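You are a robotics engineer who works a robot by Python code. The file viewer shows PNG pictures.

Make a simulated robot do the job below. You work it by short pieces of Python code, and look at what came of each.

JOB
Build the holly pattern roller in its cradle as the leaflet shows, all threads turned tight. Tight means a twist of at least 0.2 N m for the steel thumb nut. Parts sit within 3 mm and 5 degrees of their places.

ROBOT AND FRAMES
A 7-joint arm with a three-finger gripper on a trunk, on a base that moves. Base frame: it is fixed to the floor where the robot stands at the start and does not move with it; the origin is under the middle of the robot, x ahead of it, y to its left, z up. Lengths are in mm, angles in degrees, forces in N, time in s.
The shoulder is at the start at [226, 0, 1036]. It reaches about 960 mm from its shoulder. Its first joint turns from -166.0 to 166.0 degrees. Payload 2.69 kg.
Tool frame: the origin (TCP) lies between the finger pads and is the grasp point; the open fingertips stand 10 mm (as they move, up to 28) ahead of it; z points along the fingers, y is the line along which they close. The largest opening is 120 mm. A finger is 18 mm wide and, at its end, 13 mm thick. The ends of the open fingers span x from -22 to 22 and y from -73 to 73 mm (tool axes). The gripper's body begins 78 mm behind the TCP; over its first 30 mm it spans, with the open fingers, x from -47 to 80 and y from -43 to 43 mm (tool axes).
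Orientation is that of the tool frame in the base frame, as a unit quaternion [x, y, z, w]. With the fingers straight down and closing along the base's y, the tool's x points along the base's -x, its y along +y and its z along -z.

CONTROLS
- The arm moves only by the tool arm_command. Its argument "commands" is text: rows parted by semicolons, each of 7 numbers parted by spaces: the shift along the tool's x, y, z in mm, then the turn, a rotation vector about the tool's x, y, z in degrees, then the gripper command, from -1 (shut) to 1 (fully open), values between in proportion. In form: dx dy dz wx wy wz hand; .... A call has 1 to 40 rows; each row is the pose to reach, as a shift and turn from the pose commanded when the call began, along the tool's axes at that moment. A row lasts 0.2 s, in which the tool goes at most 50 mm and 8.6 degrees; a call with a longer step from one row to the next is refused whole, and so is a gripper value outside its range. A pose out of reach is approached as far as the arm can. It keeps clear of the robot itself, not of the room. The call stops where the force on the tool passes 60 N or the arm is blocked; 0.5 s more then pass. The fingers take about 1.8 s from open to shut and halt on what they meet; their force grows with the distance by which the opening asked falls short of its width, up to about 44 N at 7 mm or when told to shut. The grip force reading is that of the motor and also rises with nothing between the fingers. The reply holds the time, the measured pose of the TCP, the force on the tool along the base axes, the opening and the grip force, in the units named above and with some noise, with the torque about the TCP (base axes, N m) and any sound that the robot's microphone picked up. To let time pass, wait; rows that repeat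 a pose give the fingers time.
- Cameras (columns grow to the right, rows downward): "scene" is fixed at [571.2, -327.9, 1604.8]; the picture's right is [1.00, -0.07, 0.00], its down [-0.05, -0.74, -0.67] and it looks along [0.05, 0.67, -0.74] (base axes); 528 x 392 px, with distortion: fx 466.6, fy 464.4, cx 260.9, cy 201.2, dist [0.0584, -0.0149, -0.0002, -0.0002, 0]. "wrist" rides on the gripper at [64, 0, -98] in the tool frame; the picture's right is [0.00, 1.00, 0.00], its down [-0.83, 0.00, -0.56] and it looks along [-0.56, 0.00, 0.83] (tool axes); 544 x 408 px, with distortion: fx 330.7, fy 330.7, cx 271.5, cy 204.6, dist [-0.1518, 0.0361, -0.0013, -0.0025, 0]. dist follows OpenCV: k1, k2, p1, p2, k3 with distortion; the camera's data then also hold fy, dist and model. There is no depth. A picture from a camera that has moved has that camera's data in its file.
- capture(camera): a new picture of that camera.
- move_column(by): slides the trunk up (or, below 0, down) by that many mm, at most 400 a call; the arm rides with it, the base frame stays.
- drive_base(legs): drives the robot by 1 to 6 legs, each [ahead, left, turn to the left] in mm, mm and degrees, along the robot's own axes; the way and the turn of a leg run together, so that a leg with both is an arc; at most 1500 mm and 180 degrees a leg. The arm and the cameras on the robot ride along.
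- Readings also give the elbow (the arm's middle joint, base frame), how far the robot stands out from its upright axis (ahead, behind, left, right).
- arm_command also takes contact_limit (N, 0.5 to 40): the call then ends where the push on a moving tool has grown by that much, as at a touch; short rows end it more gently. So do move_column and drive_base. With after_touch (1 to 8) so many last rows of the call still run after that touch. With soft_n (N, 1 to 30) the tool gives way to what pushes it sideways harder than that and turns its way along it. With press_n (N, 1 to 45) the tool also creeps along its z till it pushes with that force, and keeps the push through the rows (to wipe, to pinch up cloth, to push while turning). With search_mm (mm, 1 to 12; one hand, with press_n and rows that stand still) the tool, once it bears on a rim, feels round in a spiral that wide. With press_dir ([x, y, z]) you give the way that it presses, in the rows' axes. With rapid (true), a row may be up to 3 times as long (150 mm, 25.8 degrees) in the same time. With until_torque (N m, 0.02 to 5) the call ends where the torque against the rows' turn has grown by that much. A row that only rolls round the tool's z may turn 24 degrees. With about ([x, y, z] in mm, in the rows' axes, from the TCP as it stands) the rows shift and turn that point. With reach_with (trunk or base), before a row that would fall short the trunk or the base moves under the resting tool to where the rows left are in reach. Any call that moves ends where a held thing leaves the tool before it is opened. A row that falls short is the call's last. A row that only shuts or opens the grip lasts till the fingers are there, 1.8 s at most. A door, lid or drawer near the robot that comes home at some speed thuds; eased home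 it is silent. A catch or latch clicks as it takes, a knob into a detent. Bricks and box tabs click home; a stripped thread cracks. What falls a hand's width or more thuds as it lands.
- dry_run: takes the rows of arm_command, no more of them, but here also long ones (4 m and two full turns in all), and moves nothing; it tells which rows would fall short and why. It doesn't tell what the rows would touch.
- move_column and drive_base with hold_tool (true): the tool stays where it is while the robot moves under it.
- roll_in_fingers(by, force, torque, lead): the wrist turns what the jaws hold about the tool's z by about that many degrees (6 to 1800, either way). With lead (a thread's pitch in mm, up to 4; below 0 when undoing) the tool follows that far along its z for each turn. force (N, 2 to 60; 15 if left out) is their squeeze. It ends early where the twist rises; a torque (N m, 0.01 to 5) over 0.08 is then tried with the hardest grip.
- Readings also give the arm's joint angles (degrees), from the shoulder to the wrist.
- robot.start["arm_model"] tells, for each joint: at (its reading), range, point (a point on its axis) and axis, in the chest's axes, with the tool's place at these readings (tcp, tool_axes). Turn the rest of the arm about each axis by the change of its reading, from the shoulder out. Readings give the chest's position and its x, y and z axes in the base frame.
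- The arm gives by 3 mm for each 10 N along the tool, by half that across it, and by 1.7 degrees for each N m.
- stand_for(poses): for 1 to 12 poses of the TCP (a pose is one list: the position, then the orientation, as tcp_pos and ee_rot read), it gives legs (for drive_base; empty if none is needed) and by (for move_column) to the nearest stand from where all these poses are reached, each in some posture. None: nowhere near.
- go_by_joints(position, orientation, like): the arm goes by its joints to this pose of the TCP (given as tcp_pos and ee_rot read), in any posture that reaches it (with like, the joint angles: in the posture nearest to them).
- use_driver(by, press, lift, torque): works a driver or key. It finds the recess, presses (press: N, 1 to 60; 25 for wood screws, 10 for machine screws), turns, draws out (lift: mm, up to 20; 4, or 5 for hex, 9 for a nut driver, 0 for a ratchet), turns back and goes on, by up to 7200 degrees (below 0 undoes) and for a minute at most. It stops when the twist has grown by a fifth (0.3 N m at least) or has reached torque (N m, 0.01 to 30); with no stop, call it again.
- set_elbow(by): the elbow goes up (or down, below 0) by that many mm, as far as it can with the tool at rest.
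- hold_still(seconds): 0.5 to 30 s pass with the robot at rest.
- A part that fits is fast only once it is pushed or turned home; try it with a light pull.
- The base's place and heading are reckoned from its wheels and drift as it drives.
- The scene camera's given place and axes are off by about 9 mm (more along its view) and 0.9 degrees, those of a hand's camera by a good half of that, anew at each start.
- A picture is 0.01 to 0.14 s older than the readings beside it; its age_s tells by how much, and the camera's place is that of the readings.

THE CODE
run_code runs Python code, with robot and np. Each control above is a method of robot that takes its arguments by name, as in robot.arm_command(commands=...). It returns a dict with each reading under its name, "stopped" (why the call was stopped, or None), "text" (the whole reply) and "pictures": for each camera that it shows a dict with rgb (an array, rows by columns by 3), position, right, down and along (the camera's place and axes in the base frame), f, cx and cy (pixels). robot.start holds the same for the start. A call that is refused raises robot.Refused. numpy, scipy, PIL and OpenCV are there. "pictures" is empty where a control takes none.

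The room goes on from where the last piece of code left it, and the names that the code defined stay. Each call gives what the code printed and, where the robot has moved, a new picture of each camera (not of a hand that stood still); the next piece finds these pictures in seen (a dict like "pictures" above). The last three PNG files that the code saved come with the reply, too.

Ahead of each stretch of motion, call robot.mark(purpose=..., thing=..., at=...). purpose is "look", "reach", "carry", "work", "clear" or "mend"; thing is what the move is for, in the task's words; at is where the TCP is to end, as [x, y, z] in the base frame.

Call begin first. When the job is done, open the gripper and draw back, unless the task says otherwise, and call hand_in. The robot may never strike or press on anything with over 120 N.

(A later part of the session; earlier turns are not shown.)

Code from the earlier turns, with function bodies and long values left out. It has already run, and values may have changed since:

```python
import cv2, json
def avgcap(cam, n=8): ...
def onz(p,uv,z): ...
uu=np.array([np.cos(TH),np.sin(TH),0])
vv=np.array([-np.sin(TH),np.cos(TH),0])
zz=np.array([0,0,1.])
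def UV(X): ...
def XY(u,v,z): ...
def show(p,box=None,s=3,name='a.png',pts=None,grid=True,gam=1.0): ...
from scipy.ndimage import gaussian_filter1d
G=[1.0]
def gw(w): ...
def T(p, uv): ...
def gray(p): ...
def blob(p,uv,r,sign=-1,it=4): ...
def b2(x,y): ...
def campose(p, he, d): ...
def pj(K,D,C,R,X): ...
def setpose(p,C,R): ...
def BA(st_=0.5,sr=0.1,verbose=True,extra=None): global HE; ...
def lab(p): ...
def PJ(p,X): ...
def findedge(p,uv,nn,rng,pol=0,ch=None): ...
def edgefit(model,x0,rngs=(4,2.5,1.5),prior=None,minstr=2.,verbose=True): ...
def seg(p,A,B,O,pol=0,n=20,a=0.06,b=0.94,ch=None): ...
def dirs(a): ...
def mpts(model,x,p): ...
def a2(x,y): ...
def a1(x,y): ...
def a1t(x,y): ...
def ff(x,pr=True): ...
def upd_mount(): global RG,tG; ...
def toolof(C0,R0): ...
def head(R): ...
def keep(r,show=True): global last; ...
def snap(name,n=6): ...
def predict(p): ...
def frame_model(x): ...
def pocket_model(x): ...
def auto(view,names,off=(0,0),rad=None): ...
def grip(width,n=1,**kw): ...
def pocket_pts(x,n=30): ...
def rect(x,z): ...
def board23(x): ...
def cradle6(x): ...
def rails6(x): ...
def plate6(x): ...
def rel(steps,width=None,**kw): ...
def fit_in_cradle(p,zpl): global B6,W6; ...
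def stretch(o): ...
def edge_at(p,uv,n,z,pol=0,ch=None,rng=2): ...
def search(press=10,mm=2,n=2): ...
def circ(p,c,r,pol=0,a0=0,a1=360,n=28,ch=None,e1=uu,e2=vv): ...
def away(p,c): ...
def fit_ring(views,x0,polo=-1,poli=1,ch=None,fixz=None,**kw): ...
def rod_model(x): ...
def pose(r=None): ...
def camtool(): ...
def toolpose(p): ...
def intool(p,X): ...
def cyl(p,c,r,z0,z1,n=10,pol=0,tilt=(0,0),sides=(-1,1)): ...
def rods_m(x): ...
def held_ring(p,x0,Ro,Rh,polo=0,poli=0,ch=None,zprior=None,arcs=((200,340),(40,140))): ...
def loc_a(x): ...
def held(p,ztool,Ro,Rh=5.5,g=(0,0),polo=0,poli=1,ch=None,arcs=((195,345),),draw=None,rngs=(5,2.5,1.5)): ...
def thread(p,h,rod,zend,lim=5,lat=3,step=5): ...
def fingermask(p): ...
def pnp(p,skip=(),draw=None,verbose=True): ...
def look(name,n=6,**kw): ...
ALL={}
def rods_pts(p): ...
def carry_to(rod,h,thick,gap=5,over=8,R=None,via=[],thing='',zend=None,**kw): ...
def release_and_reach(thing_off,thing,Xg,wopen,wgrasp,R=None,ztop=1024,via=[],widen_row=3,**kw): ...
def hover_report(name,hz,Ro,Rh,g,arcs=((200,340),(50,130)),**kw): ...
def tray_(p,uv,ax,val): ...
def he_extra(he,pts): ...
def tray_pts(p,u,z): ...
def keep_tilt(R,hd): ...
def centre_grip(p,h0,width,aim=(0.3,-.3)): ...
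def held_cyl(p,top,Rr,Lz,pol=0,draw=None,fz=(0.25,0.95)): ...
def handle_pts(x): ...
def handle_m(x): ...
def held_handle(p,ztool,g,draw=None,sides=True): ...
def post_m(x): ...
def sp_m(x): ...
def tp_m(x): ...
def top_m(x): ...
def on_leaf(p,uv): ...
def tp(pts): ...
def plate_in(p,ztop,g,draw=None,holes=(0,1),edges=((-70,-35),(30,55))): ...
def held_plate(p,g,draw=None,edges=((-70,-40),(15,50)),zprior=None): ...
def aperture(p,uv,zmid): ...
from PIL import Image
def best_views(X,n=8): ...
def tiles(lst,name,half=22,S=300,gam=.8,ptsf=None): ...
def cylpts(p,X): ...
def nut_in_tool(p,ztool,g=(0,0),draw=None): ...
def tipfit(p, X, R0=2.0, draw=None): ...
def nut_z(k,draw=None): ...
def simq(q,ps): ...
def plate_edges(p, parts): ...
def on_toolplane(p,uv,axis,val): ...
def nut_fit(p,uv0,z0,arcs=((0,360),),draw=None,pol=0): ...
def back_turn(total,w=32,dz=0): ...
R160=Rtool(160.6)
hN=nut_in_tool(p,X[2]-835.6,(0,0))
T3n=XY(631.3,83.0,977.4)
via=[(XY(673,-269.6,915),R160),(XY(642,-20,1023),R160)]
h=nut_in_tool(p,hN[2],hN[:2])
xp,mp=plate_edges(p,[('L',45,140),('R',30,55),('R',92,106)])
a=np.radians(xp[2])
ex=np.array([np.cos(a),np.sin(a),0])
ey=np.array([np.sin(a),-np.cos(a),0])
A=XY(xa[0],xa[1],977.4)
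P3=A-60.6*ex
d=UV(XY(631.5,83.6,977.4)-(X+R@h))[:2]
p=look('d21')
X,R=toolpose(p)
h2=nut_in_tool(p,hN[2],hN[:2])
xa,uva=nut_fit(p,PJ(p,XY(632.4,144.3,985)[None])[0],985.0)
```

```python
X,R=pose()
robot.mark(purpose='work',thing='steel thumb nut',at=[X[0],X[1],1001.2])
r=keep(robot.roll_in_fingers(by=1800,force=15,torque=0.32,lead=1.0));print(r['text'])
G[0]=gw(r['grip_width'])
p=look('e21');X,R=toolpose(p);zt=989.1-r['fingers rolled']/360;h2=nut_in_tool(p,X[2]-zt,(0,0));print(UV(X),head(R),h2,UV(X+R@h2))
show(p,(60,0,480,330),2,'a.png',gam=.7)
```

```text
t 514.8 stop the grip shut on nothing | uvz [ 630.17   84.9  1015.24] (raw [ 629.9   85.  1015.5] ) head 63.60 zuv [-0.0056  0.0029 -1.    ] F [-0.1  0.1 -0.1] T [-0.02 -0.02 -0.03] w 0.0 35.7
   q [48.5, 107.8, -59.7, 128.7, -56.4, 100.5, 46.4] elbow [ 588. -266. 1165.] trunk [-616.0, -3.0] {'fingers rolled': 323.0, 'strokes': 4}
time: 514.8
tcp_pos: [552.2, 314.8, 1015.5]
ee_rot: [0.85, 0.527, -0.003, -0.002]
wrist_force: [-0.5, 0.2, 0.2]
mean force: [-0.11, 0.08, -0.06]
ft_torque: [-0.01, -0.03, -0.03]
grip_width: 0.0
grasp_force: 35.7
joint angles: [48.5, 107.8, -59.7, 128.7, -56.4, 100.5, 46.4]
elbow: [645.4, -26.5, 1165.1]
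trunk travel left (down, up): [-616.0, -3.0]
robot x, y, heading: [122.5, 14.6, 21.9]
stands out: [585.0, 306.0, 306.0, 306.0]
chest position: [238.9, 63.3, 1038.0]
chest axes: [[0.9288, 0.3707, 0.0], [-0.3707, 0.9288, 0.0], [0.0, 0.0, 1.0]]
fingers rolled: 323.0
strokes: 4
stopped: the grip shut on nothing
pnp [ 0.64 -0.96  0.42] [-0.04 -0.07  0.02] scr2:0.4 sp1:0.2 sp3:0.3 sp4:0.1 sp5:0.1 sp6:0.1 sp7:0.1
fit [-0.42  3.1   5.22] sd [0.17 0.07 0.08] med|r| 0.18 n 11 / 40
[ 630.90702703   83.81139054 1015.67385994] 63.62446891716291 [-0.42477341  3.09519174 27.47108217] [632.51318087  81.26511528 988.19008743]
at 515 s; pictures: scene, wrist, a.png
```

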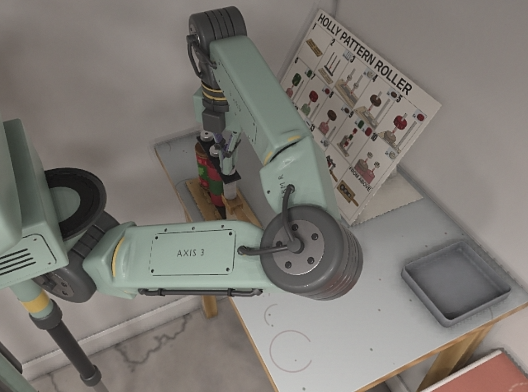

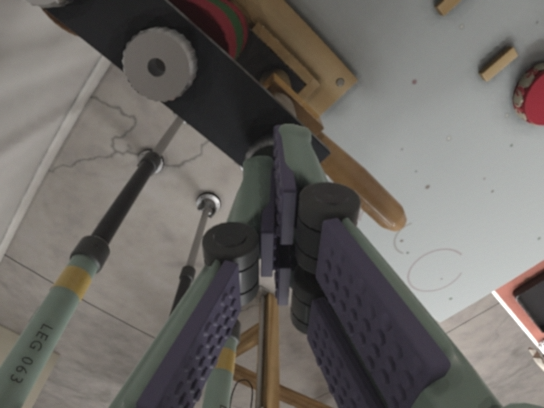

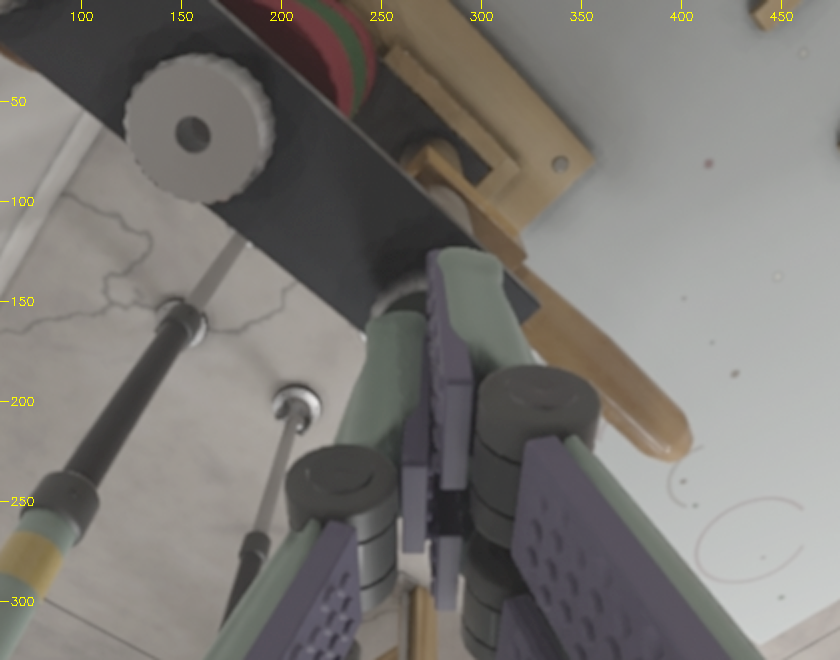

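```python
X,R=pose()
robot.mark(purpose='mend',thing='steel thumb nut',at=[X[0],X[1],1004])
r=grip(36)
p=look('f21');X,R=toolpose(p)
xa,uva=nut_fit(p,(155.5,66),985.0)
c,_=blob(p,(276,175),9,it=10);xb,uvb=nut_fit(p,c,988.2)
A=onz(p,uva,985.0);print('A',UV(A),UV(X))
for z in (985,986,987,988,989,990):
    B=onz(p,uvb,z);print(z,UV(B).round(2),np.linalg.norm((A-B)[:2]).round(2),'in tool',intool(p,B).round(2))
show(p,(100,0,400,300),4,'a.png',gam=.7)
s=avgcap('scene',6);show(s,(180,110,280,210),9,'b.png')
```

```text
t 515.9 stop None | uvz [ 630.26   84.86 1015.04] (raw [ 630.    85.  1015.3] ) head 63.60 zuv [-0.0056  0.0029 -1.    ] F [-0.2  0.   0.3] T [-0.01  0.    0.  ] w 36.2 0.0
   q [48.5, 107.7, -59.7, 128.7, -56.4, 100.5, 46.4] elbow [ 588. -266. 1165.] trunk [-616.0, -3.0] {"joints allow a turn about the tool's z of": [130.0, -220.0]}
pnp [ 0.64 -0.95  0.52] [-0.06 -0.07  0.02] scr2:0.4 sp3:1.0 sp4:0.1 sp5:0.0 sp6:0.1 sp7:0.2
fit [631.99 144.54   3.32] sd [0.03 0.03 0.02] med|r| 0.04 n 40 / 40
fit [630.79  84.08   3.28] sd [0.03 0.03 0.02] med|r| 0.06 n 40 / 40
A [631.98999027 144.53915189 985.        ] [ 630.98753398   83.76540842 1015.59402075]
985 [629.57  82.92 985.  ] 61.66 in tool [-1.54 -0.18 30.6 ]
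986 [629.95  83.29 986.  ] 61.29 in tool [-1.01 -0.2  29.6 ]
987 [630.34  83.65 987.  ] 60.91 in tool [-0.49 -0.22 28.6 ]
988 [630.72  84.01 988.  ] 60.54 in tool [ 0.03 -0.24 27.6 ]
989 [631.1   84.37 989.  ] 60.17 in tool [ 0.56 -0.26 26.59]
990 [631.48  84.73 990.  ] 59.81 in tool [ 1.08 -0.28 25.59]
at 516 s; pictures: scene, wrist, a.png, b.png
```

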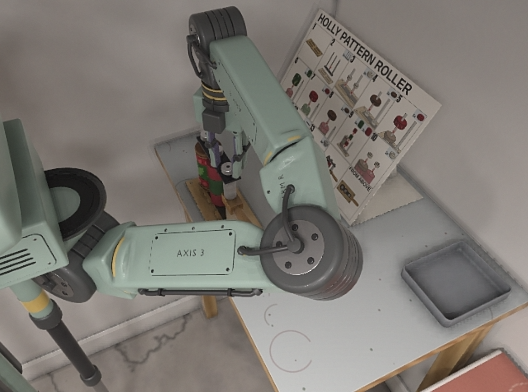

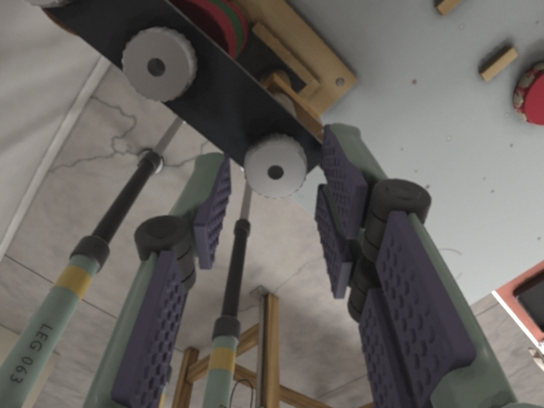

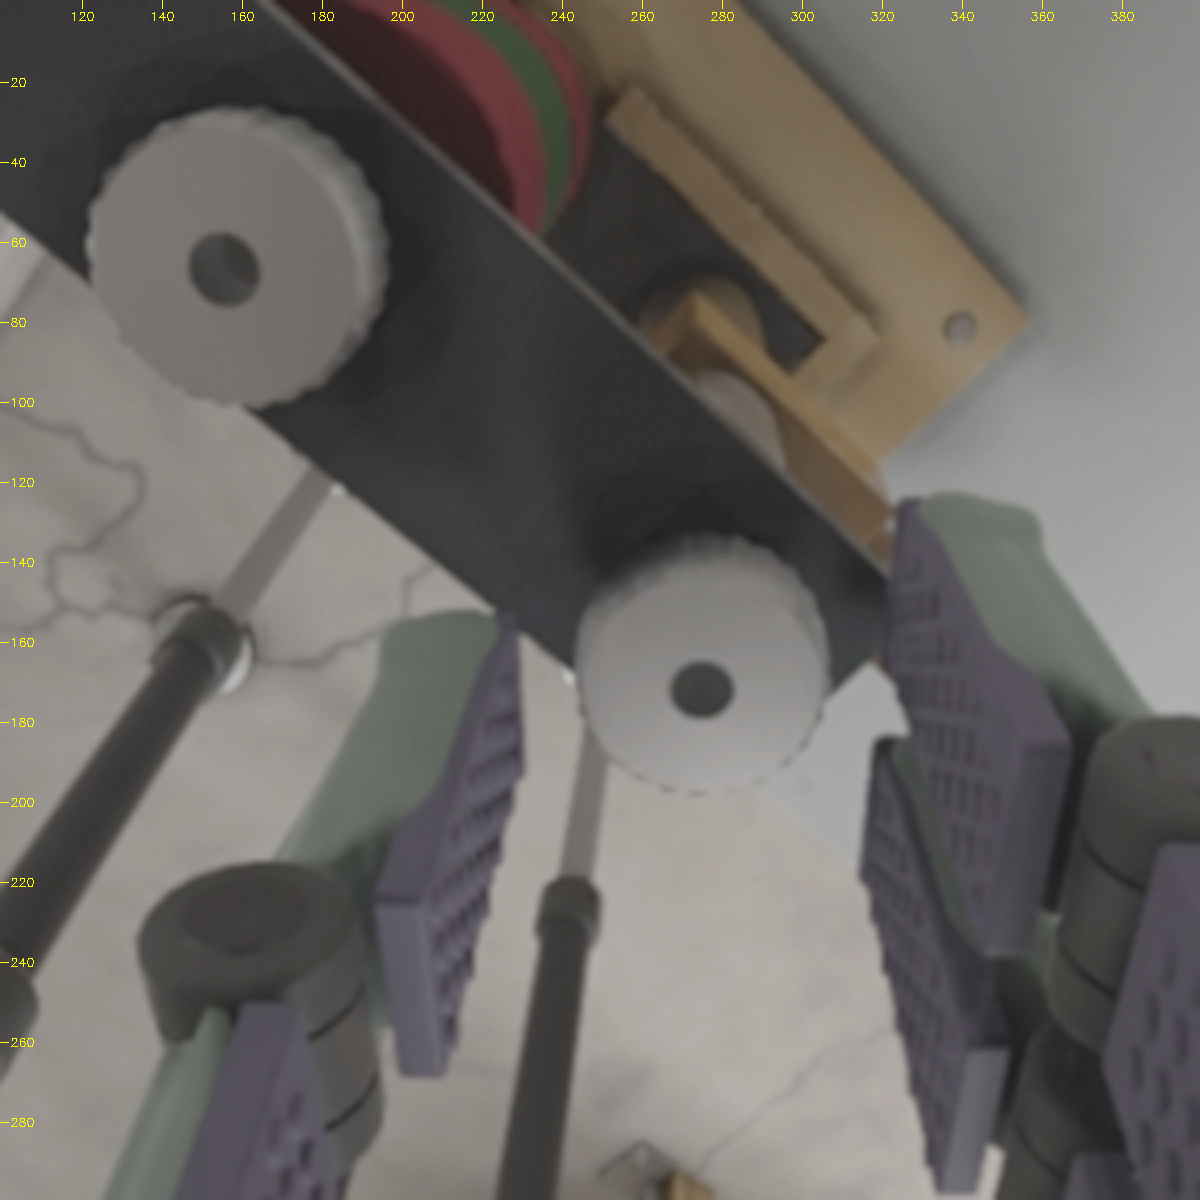

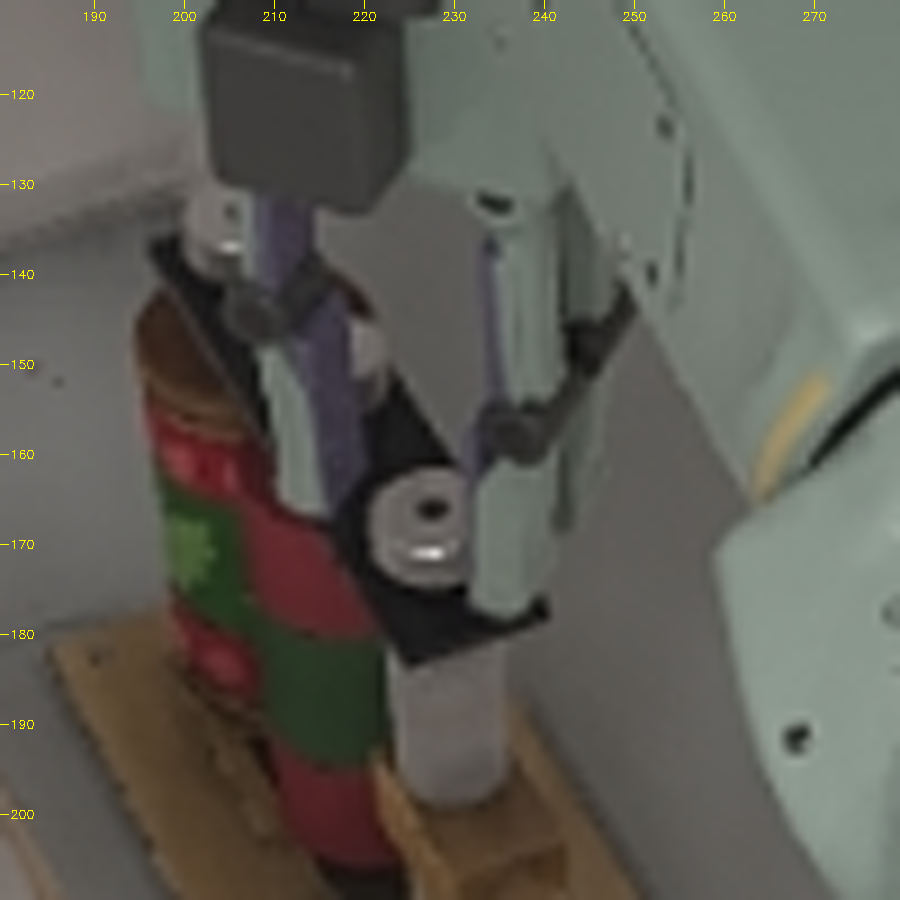

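```python
def ramp(total,vmax=23):
    n=int(np.ceil(total/vmax+1.0));sp=np.ones(n);sp[0]=.45;sp[-1]=.55;return np.cumsum(sp)/sp.sum()*total
def back_turn(total,w=33,d=(0,0,0),first_open=False):
    a=ramp(total);rw=['0 0 0 0 0 0 %.4f'%gw(w)] if first_open else []
    rw+=['%.2f %.2f %.2f 0 0 %.1f %.4f'%(*(np.array(d)*min(1,1.2*x/total)),-x,gw(w)) for x in a]
    r=keep(robot.arm_command(commands='; '.join(rw)));G[0]=gw(w);return r
def stroke(total,w=22.5,lim=0.15,vmax=20):
    a=ramp(total,vmax);rw=['0 0 0 0 0 0 %.4f'%gw(w)]+['0 0 %.3f 0 0 %.1f %.4f'%(x/360,x,gw(w)) for x in a]
    r=keep(robot.arm_command(commands='; '.join(rw),until_torque=lim));G[0]=gw(w);return r
X,R=pose();d=R.T@(-zz*11.3)
r=back_turn(178,w=34,d=d)
p=look('g21');X,R=toolpose(p);h2=nut_in_tool(p,X[2]-988.1,(0,0));print(UV(X),head(R),h2)
show(p,(130,0,420,330),3,'a.png',gam=.7)
```

```text
t 518.1 stop None | uvz [ 631.39   83.71 1003.8 ] (raw [ 632.8   84.4 1004.5] ) head 241.64 zuv [-0.0049  0.0048 -1.    ] F [ 0.1 -0.   0.2] T [-0.    0.02  0.01] w 33.6 0.1
   q [48.2, 106.0, -60.5, 129.8, -58.1, 100.5, -130.9] elbow [ 594. -265. 1155.] trunk [-616.0, -3.0] {"joints allow a turn about the tool's z of": [310.0, -50.0]}
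pnp [-1.68 -0.34  0.76] [-0.05  0.05  0.06] scr1:0.2 scr2:0.3 scr3:1.0 sp7:0.2 sp9:0.3 sp12:0.2 sp16:0.3 sp17:0.3
fit [-1.81 -0.39  3.3 ] sd [0.03 0.03 0.02] med|r| 0.05 n 40 / 40
[ 629.55278653   83.37376234 1004.48661197] 241.69949841332127 [-1.80520352 -0.38572876 16.38661197]
at 518 s; pictures: scene, wrist, a.png
```

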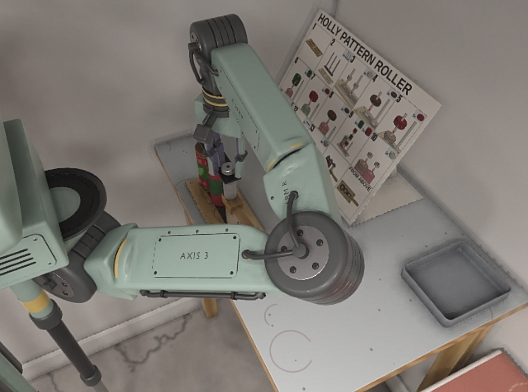

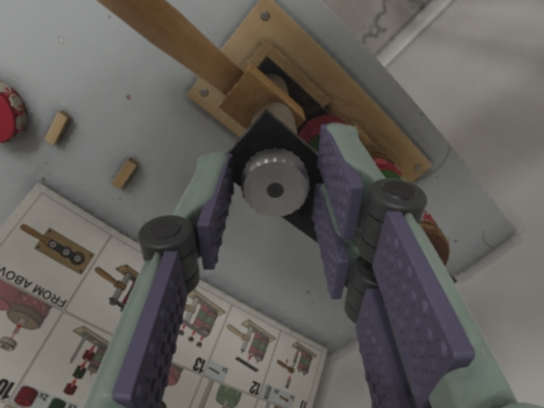

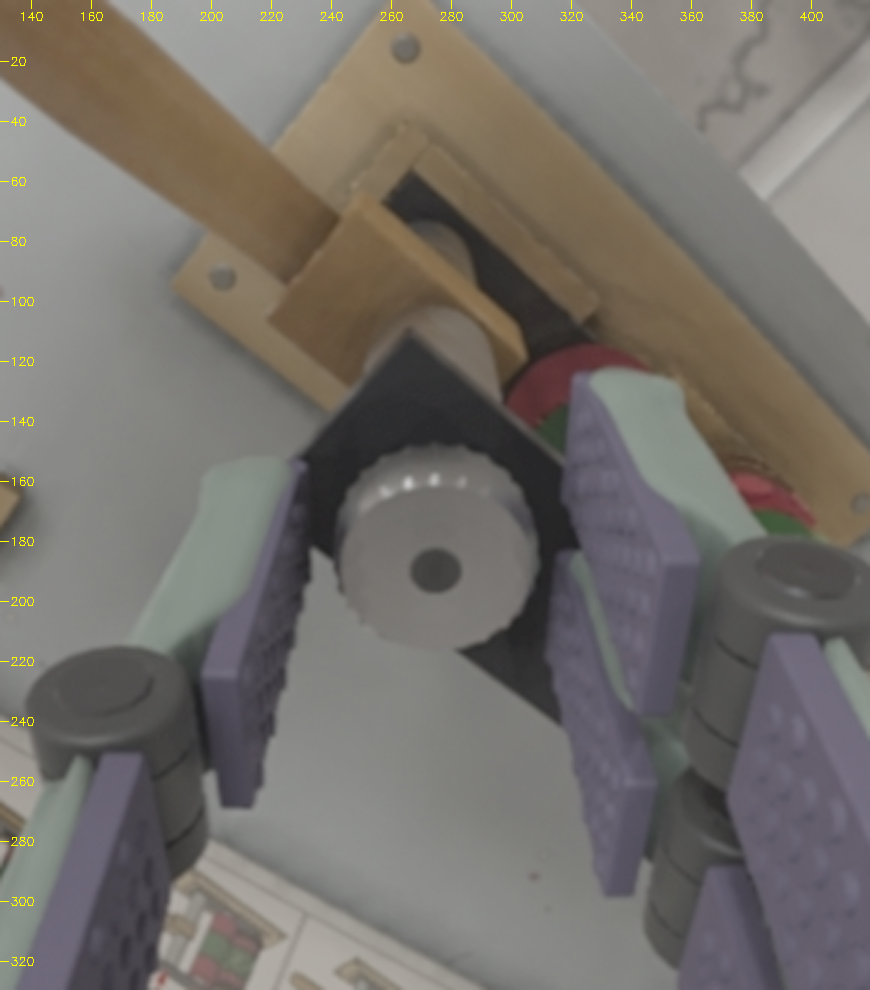

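```python
X,R=pose()
robot.mark(purpose='work',thing='steel thumb nut',at=[X[0],X[1],1001.2])
def stroke(total,w=22.5,lim=0.15,vmax=20,d=(0,0)):
    a=ramp(total,vmax);g=gw(w)
    rw=(['%.2f %.2f 0 0 0 0 %.4f'%(*d,g)] if np.any(d) else [])+['%.2f %.2f 0 0 0 0 %.4f'%(*d,g)]+['%.2f %.2f %.3f 0 0 %.1f %.4f'%(*d,x/360,x,g) for x in a]
    r=keep(robot.arm_command(commands='; '.join(rw),until_torque=lim));G[0]=g;return r
r=stroke(270,d=(-1.1,-0.1));print(r['text'])
p=look('h21');X,R=toolpose(p);h2=nut_in_tool(p,X[2]-987.35,(0,0));print(UV(X),head(R),h2)
show(p,(130,0,420,330),3,'a.png',gam=.7)
```

```text
t 522.3 stop None | uvz [ 631.35   84.29 1002.28] (raw [ 631.2   85.  1002.5] ) head 331.53 zuv [-0.0059  0.0048 -1.    ] F [0.5 0.8 0.1] T [ 0.05 -0.    0.01] w 24.8 10.7
   q [50.9, 110.9, -62.6, 129.9, -56.2, 95.5, 136.1] elbow [ 578. -269. 1184.] trunk [-616.0, -3.0] {"joints allow a turn about the tool's z of": [40.0, -320.0]}
time: 522.3
tcp_pos: [553.4, 315.3, 1002.5]
ee_rot: [0.969, -0.246, -0.004, 0.0]
wrist_force: [0.2, 0.9, 0.1]
ft_torque: [0.05, 0.02, 0.01]
grip_width: 24.8
grasp_force: 10.7
joint angles: [50.9, 110.9, -62.6, 129.9, -56.2, 95.5, 136.1]
elbow: [636.7, -33.1, 1184.4]
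joints allow a turn about the tool's z of: [40.0, -320.0]
trunk travel left (down, up): [-616.0, -3.0]
robot x, y, heading: [122.5, 14.5, 21.9]
stands out: [579.0, 306.0, 306.0, 306.0]
chest position: [239.0, 63.4, 1037.9]
chest axes: [[0.9288, 0.3707, -0.0002], [-0.3707, 0.9288, -0.0001], [0.0001, 0.0001, 1.0]]
pnp [ 0.35 -1.02  0.14] [-0.04 -0.04  0.02] scr1:0.4 scr2:0.6 scr4:0.6 sp13:0.1 sp15:0.2 sp17:0.2
fit [-0.79  0.1   3.29] sd [0.03 0.03 0.02] med|r| 0.04 n 40 / 40
[ 631.70528973   83.1657315  1002.36560669] 331.5557825836911 [-0.78886377  0.10340466 15.01560669]
at 522 s; pictures: scene, wrist, a.png
```

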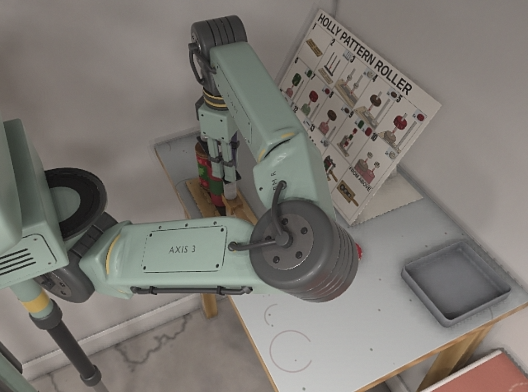

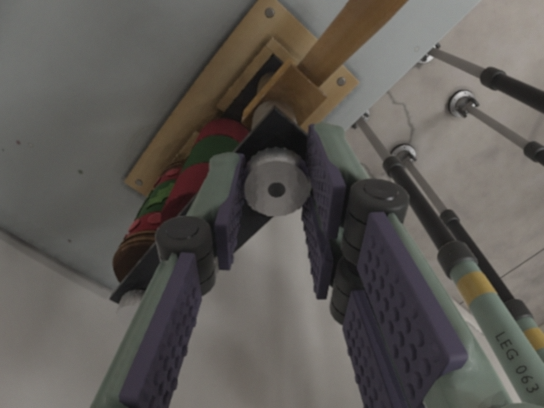

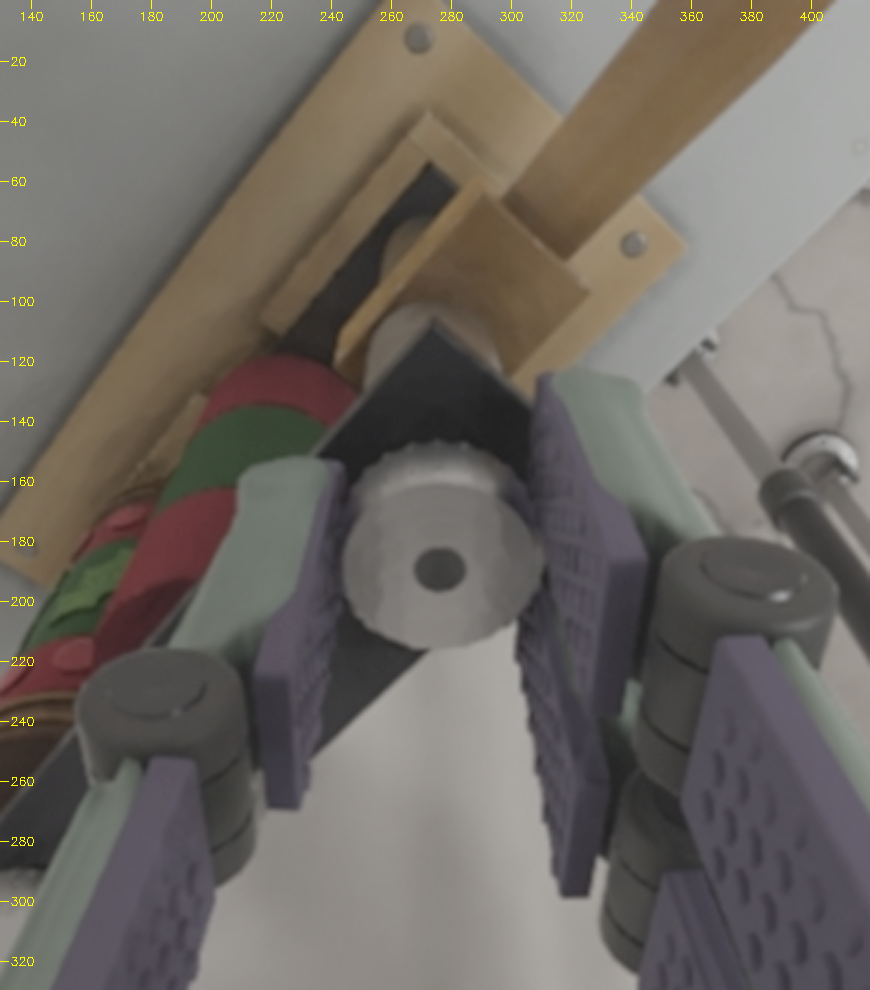

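```python
tot=593
for i in range(2):
    r=back_turn(270,w=33,first_open=True)
    r=stroke(270)
    if r['stopped']: break
    tot+=270
print(tot)
p=look('i21');X,R=toolpose(p);zt=989.05-tot/360;h2=nut_in_tool(p,X[2]-zt,(0,0));print(UV(X),head(R),h2,zt)
show(p,(130,0,420,330),3,'a.png',gam=.7)
```

```text
t 526.3 stop None | uvz [ 631.47   83.58 1003.22] (raw [ 631.2   83.7 1002.7] ) head 241.58 zuv [-0.0069  0.0018 -1.    ] F [-0.2 -0.1  0.7] T [0.03 0.05 0.  ] w 33.0 0.1
   q [47.3, 104.9, -60.5, 129.6, -58.7, 101.6, -130.2] elbow [ 600. -266. 1150.] trunk [-616.0, -3.0] {"joints allow a turn about the tool's z of": [310.0, -50.0]}
t 530.4 stop None | uvz [ 632.17   84.54 1002.82] (raw [ 632.2   84.8 1002.6] ) head 331.41 zuv [-0.0012  0.0043 -1.    ] F [ 0.9  0.2 -0.2] T [-0.04  0.01  0.05] w 24.9 9.7
   q [51.8, 112.7, -63.2, 129.9, -55.5, 93.8, 135.2] elbow [ 568. -270. 1190.] trunk [-616.0, -3.0] {"joints allow a turn about the tool's z of": [40.0, -320.0]}
t 533.9 stop None | uvz [ 631.76   84.36 1002.34] (raw [ 631.8   85.2 1002.7] ) head 241.81 zuv [-0.0077  0.0028 -1.    ] F [-0.2 -0.3  0. ] T [-0.    0.04  0.01] w 33.5 0.1
   q [47.5, 105.2, -60.7, 129.8, -58.6, 101.2, -130.5] elbow [ 598. -265. 1149.] trunk [-616.0, -3.0] {"joints allow a turn about the tool's z of": [310.0, -50.0]}
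t 537.7 stop None | uvz [ 631.92   84.69 1001.5 ] (raw [ 630.9   85.1 1002.1] ) head 331.60 zuv [-0.004  0.005 -1.   ] F [1.4 0.1 1.3] T [-0.01 -0.07  0.02] w 25.0 9.3
   q [52.0, 112.9, -63.5, 130.0, -55.5, 93.5, 134.8] elbow [ 571. -267. 1194.] trunk [-616.0, -3.0] {"joints allow a turn about the tool's z of": [40.0, -320.0]}
1133
pnp [ 0.02 -1.04  0.1 ] [-0.05 -0.02  0.05] scr1:0.5 scr2:0.5 scr4:0.9 sp13:0.1 sp15:0.2 sp17:0.1
fit [-1.02  0.06  3.28] sd [0.03 0.03 0.02] med|r| 0.03 n 40 / 40
[ 631.9016442    83.52981211 1001.54974532] 331.6511655577848 [-1.01896754  0.05724486 15.64696754] 985.9027777777777
at 538 s; pictures: scene, wrist, a.png
```

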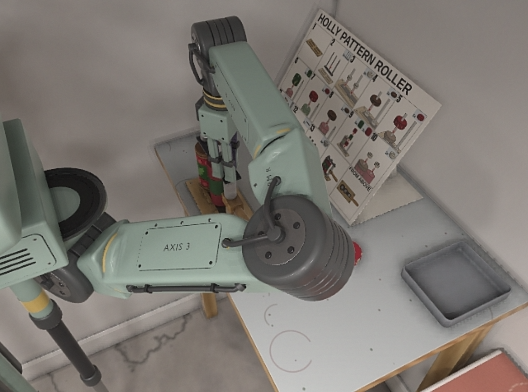

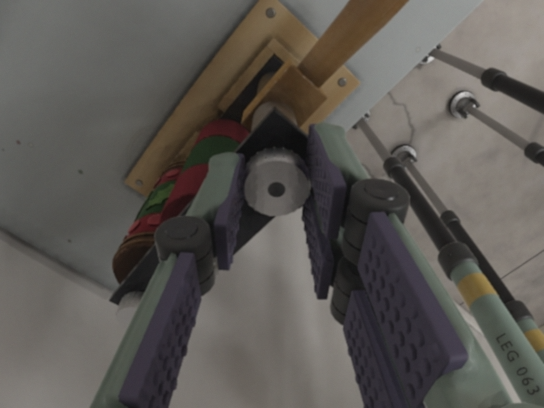

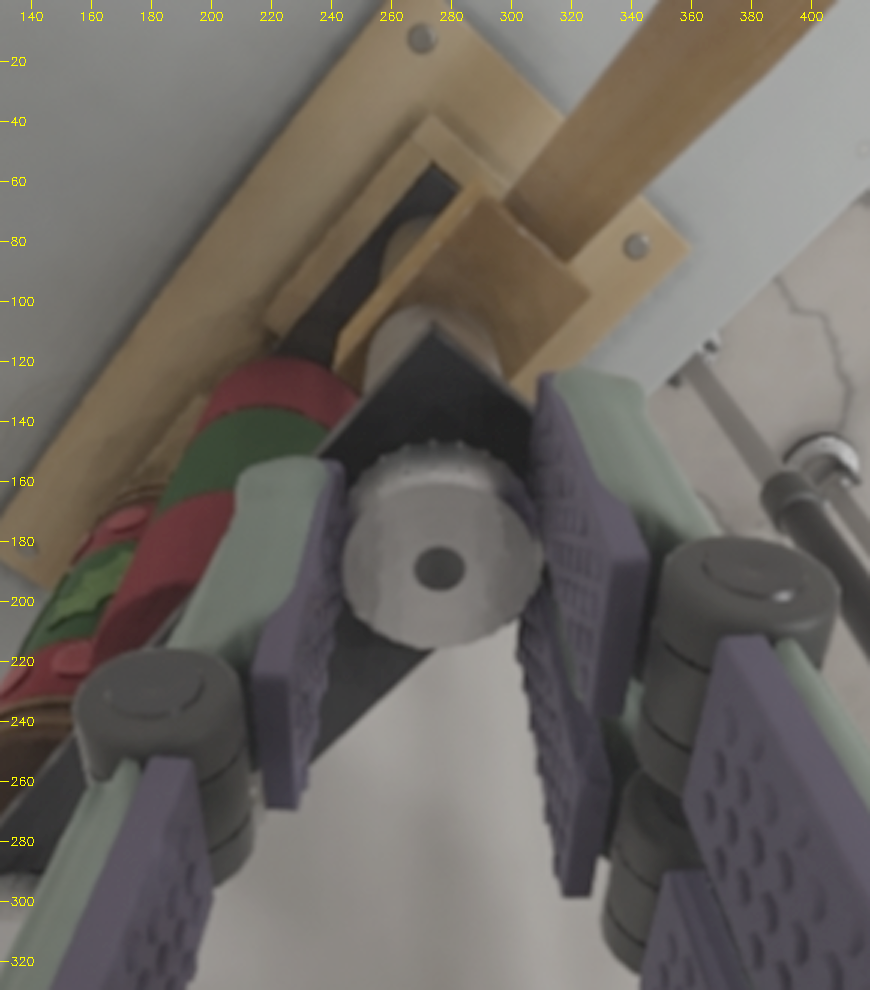

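```python
r=back_turn(245,w=33,first_open=True)
r=stroke(245)
print('stopped',r['stopped'])
if not r['stopped']: tot+=245
r=back_turn(200,w=33,first_open=True)
p=look('j21');X,R=toolpose(p);zt=989.05-tot/360;h2=nut_in_tool(p,X[2]-zt,(-1,0));print(UV(X),head(R),h2,zt)
show(p,(130,0,500,330),3,'a.png',gam=.7)
```

```text
t 541.0 stop None | uvz [ 630.94   84.74 1001.62] (raw [ 630.8   85.1 1002.2] ) head 216.77 zuv [-0.0083  0.003  -1.    ] F [ 1.4 -0.5  0.1] T [-0.02  0.06  0.02] w 32.4 0.1
   q [47.8, 105.7, -61.0, 129.8, -58.5, 100.5, -106.0] elbow [ 595. -267. 1155.] trunk [-616.0, -3.0] {"joints allow a turn about the tool's z of": [290.0, -70.0]}
t 544.7 stop None | uvz [ 632.2    84.19 1000.41] (raw [ 632.7   85.  1000. ] ) head 331.42 zuv [-0.003   0.0011 -1.    ] F [0.3 0.4 1. ] T [ 0.01 -0.07 -0.01] w 24.6 8.5
   q [51.1, 111.5, -63.0, 130.0, -56.1, 94.9, 136.0] elbow [ 578. -266. 1186.] trunk [-616.0, -3.0] {"joints allow a turn about the tool's z of": [40.0, -320.0]}
stopped None
t 547.6 stop None | uvz [ 632.58   85.13 1000.41] (raw [ 632.9   84.9 1000. ] ) head 171.68 zuv [-0.005   0.0012 -1.    ] F [ 0.2  0.7 -0.5] T [-0.02 -0.   -0.02] w 32.4 0.1
   q [47.6, 105.1, -60.9, 130.0, -58.9, 101.0, -60.4] elbow [ 598. -265. 1150.] trunk [-616.0, -3.0] {"joints allow a turn about the tool's z of": [240.0, -120.0]}
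pnp [-0.87 -0.34  0.49] [-0.04  0.02 -0.  ] scr1:0.8 scr2:1.1 sp2:0.2 sp4:0.1 sp6:1.3 sp9:0.0 sp10:0.2 redstar:0.6 sp17:0.1
fit [-0.39 -1.05  3.28] sd [0.03 0.03 0.02] med|r| 0.04 n 40 / 40
[ 631.65242544   84.73994294 1000.88388707] 171.6730111571504 [-0.39042215 -1.04814758 15.66166485] 985.2222222222222
at 548 s; pictures: scene, wrist, a.png
```

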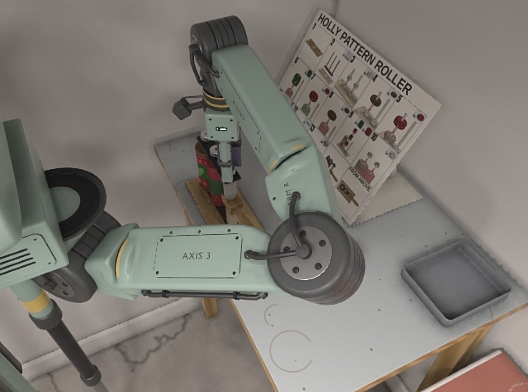

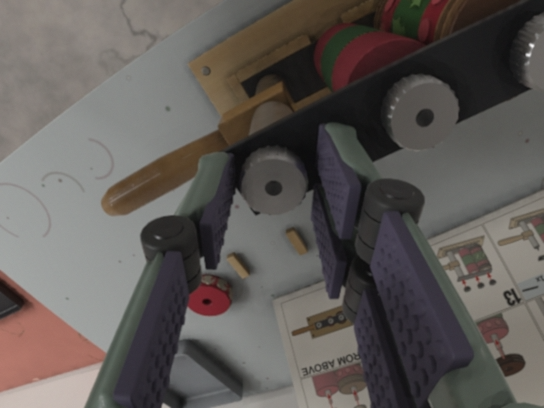

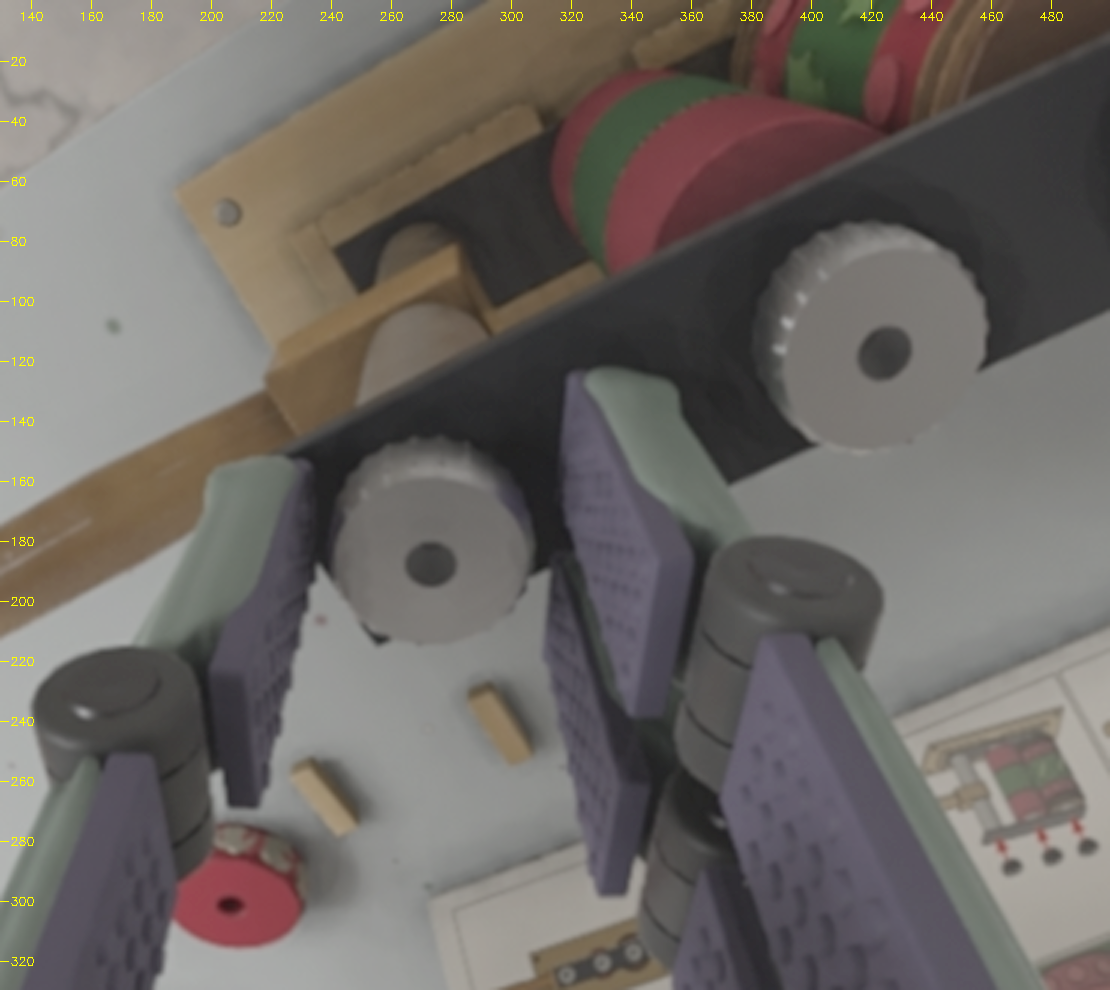

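```python
r=keep(robot.roll_in_fingers(by=200,force=15,torque=0.32,lead=1.0));print(r['text'])
G[0]=gw(r['grip_width'])
p=look('k21');X,R=toolpose(p);h2=nut_in_tool(p,X[2]-985.0,(-.5,0));print(UV(X),head(R),h2)
show(p,(60,0,480,330),3,'a.png',gam=.7)
```

```text
t 571.4 stop the twist at the wrist rose to the torque asked for | uvz [ 631.32   85.3  1009.41] (raw [ 631.8   85.4 1009.4] ) head 122.63 zuv [-0.0092  0.0039 -1.    ] F [ 0.1 -0.2  0.2] T [ 0.01 -0.   -0.02] w 37.3 0.0
   q [42.3, 97.8, -56.3, 128.9, -60.8, 109.8, -6.6] elbow [ 625. -250. 1106.] trunk [-614.0, -1.0] {'fingers rolled': 154.0, 'strokes': 4}
time: 571.4
tcp_pos: [553.8, 315.9, 1009.4]
ee_rot: [0.48, 0.877, -0.002, -0.004]
wrist_force: [0.6, 0.4, -0.3]
mean force: [0.13, -0.13, 0.21]
ft_torque: [0.01, 0.0, -0.02]
grip_width: 37.3
grasp_force: 0.0
joint angles: [42.3, 97.8, -56.3, 128.9, -60.8, 109.8, -6.6]
elbow: [673.3, 1.9, 1105.5]
trunk travel left (down, up): [-614.0, -1.0]
robot x, y, heading: [122.5, 14.6, 21.9]
stands out: [591.0, 306.0, 306.0, 306.0]
chest position: [239.3, 63.1, 1037.7]
chest axes: [[0.9288, 0.3707, 0.0], [-0.3707, 0.9288, 0.0], [0.0, 0.0, 1.0]]
fingers rolled: 154.0
strokes: 4
stopped: the twist at the wrist rose to the torque asked for
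pnp [ 0.35 -0.34 -0.05] [ 0.03 -0.03  0.01] scr1:0.4 sp1:0.2 sp2:0.1 sp3:0.3 sp4:0.1 sp6:0.1 sp7:0.2 sp9:0.2 sp11:0.1 sp12:0.2
fit [-1.18 -0.1   3.3 ] sd [0.03 0.03 0.02] med|r| 0.05 n 40 / 40
[ 631.72782406   84.99545228 1009.35500417] 122.63741338544591 [-1.18077196 -0.09581495 24.35500417]
at 571 s; pictures: scene, wrist, a.png
```

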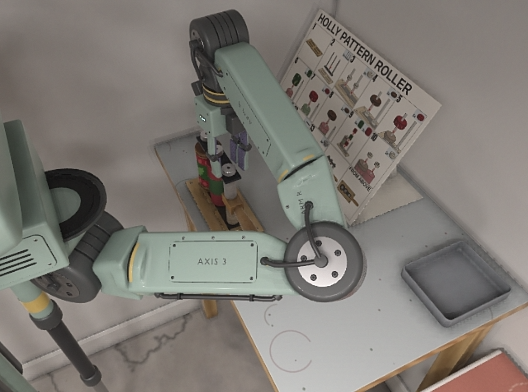

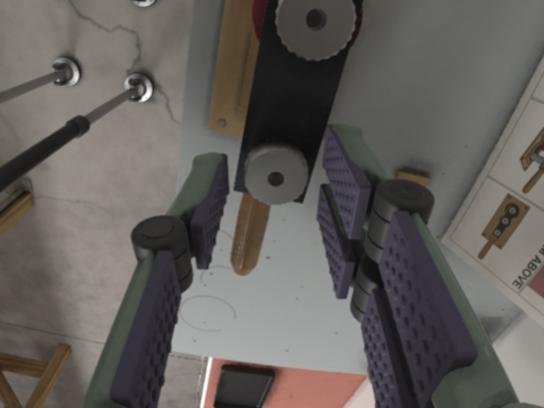

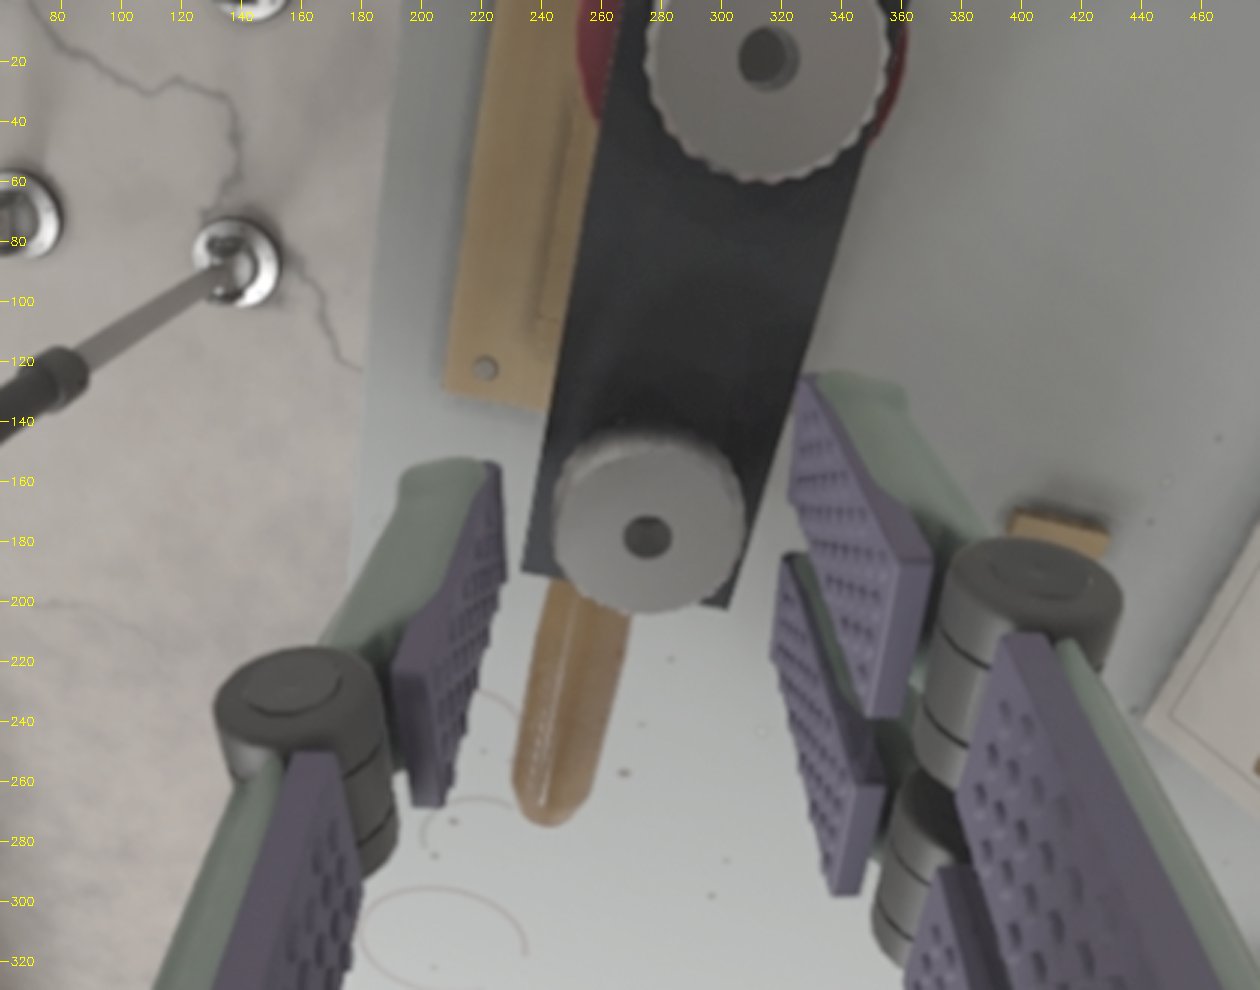

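```python
p=ALL['k21'];X,R=toolpose(p)
xa,uva=nut_fit(p,(316,19),985.0);xb,uvb=nut_fit(p,(275.3,178.5),985.0)
A=onz(p,uva,985.0);print('A',UV(A))
for z in (984,985,986,987):
    B=onz(p,uvb,z);print(z,UV(B).round(2),np.linalg.norm((A-B)[:2]).round(2))
C1,C2=onz(p,(233.5,190),968.9),onz(p,(302,202.8),968.9);print(UV(C1),UV(C2),np.linalg.norm(C1-C2),'end to nut',UV(onz(p,uvb,985.0)-(C1+C2)/2))
# outer radius of each nut's top at z=985
for nm,x0,arc in (('A',xa,(200,340)),('C',xb,(200,340))):
    def m(x): return [circ(p,XY(x0[0],x0[1],985),x[0],-1,*arc,n=60)]
    print(nm,edgefit(m,[12.6],rngs=(3,2,1.5)))
```

```text
fit [632.37 144.33   3.35] sd [0.02 0.03 0.02] med|r| 0.05 n 38 / 40
fit [631.64  83.92   3.3 ] sd [0.03 0.03 0.02] med|r| 0.05 n 40 / 40
A [632.36833242 144.33461672 985.        ]
984 [631.76  83.39 984.  ] 60.94
985 [631.64  83.92 985.  ] 60.42
986 [631.53  84.45 986.  ] 59.89
987 [631.41  84.98 987.  ] 59.36
[615.43266616  65.46848785 968.9       ] [648.78668634  65.19181671 968.9       ] 33.35516765219451 end to nut [-0.4673257 18.591473  16.1      ]
fit [13.08] sd [0.03] med|r| 0.35 n 59 / 60
A [13.08294887]
fit [12.73] sd [0.04] med|r| 0.33 n 40 / 60
C [12.72813801]
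at 571 s; pictures: none, as the robot has not moved
```

```python
from scipy.ndimage import map_coordinates
def polar(k,c0,z=985.0):
    p=ALL[k];x,uv=nut_fit(p,PJ(p,XY(c0[0],c0[1],z)[None])[0],z)
    th=np.radians(np.arange(0,360,.5));rr=np.arange(10.5,15,.1)
    P=XY(x[0],x[1],z-1.0)+rr[:,None,None]*(np.cos(th)[None,:,None]*uu+np.sin(th)[None,:,None]*vv)
    q=PJ(p,P.reshape(-1,3));g=gray(p)
    return map_coordinates(g,[q[:,1],q[:,0]],order=3,cval=0).reshape(len(rr),len(th))
ims=[];out=[]
for k in ['f19','e20','f20','g20','c21','d21','f21','j21','k21']:
    I=polar(k,(632.1,143.9));th=np.radians(np.arange(0,360,.5))
    band=I[18:30].mean(0);band=band-gaussian_filter1d(band,16,mode='wrap');band=np.clip(band,-6,6)
    sp=[(abs((band*np.exp(-1j*n*th)).mean()),n) for n in range(16,40)];n=max(sp)[1]
    c=(band*np.exp(-1j*24*th)).mean();out.append((k,n,round(abs(c),2),round(-np.degrees(np.angle(c))/24%15,1)))
    J=np.clip((I-I.min())/(np.percentile(I,98)-I.min()),0,1)*255;ims.append(cv2.resize(J.astype(np.uint8),(1440,90)))
for o in out: print(o)
Image.fromarray(np.vstack(ims)).save('a.png')
```

```text
fit [632.05 143.33   3.29] sd [0.03 0.03 0.02] med|r| 0.05 n 40 / 40
fit [632.26 143.28   3.25] sd [0.03 0.03 0.02] med|r| 0.05 n 40 / 40
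fit [632.08 143.78   3.34] sd [0.02 0.02 0.02] med|r| 0.06 n 40 / 40
fit [632.29 143.65   3.32] sd [0.03 0.02 0.02] med|r| 0.05 n 40 / 40
fit [632.43 144.39   3.31] sd [0.03 0.03 0.02] med|r| 0.03 n 40 / 40
fit [632.28 143.74   3.3 ] sd [0.03 0.02 0.02] med|r| 0.05 n 40 / 40
fit [631.99 144.54   3.32] sd [0.03 0.03 0.02] med|r| 0.04 n 40 / 40
fit [632.4  143.99   3.3 ] sd [0.03 0.02 0.02] med|r| 0.04 n 40 / 40
fit [632.37 144.33   3.35] sd [0.02 0.03 0.02] med|r| 0.05 n 38 / 40
('f19', 18, np.float64(0.38), np.float64(1.3))
('e20', 25, np.float64(0.66), np.float64(1.7))
('f20', 24, np.float64(2.21), np.float64(1.3))
('g20', 24, np.float64(1.36), np.float64(1.4))
('c21', 24, np.float64(1.92), np.float64(1.8))
('d21', 24, np.float64(1.87), np.float64(1.5))
('f21', 24, np.float64(1.37), np.float64(1.5))
('j21', 24, np.float64(1.67), np.float64(1.4))
('k21', 24, np.float64(1.96), np.float64(1.6))
at 571 s; pictures: a.png
```

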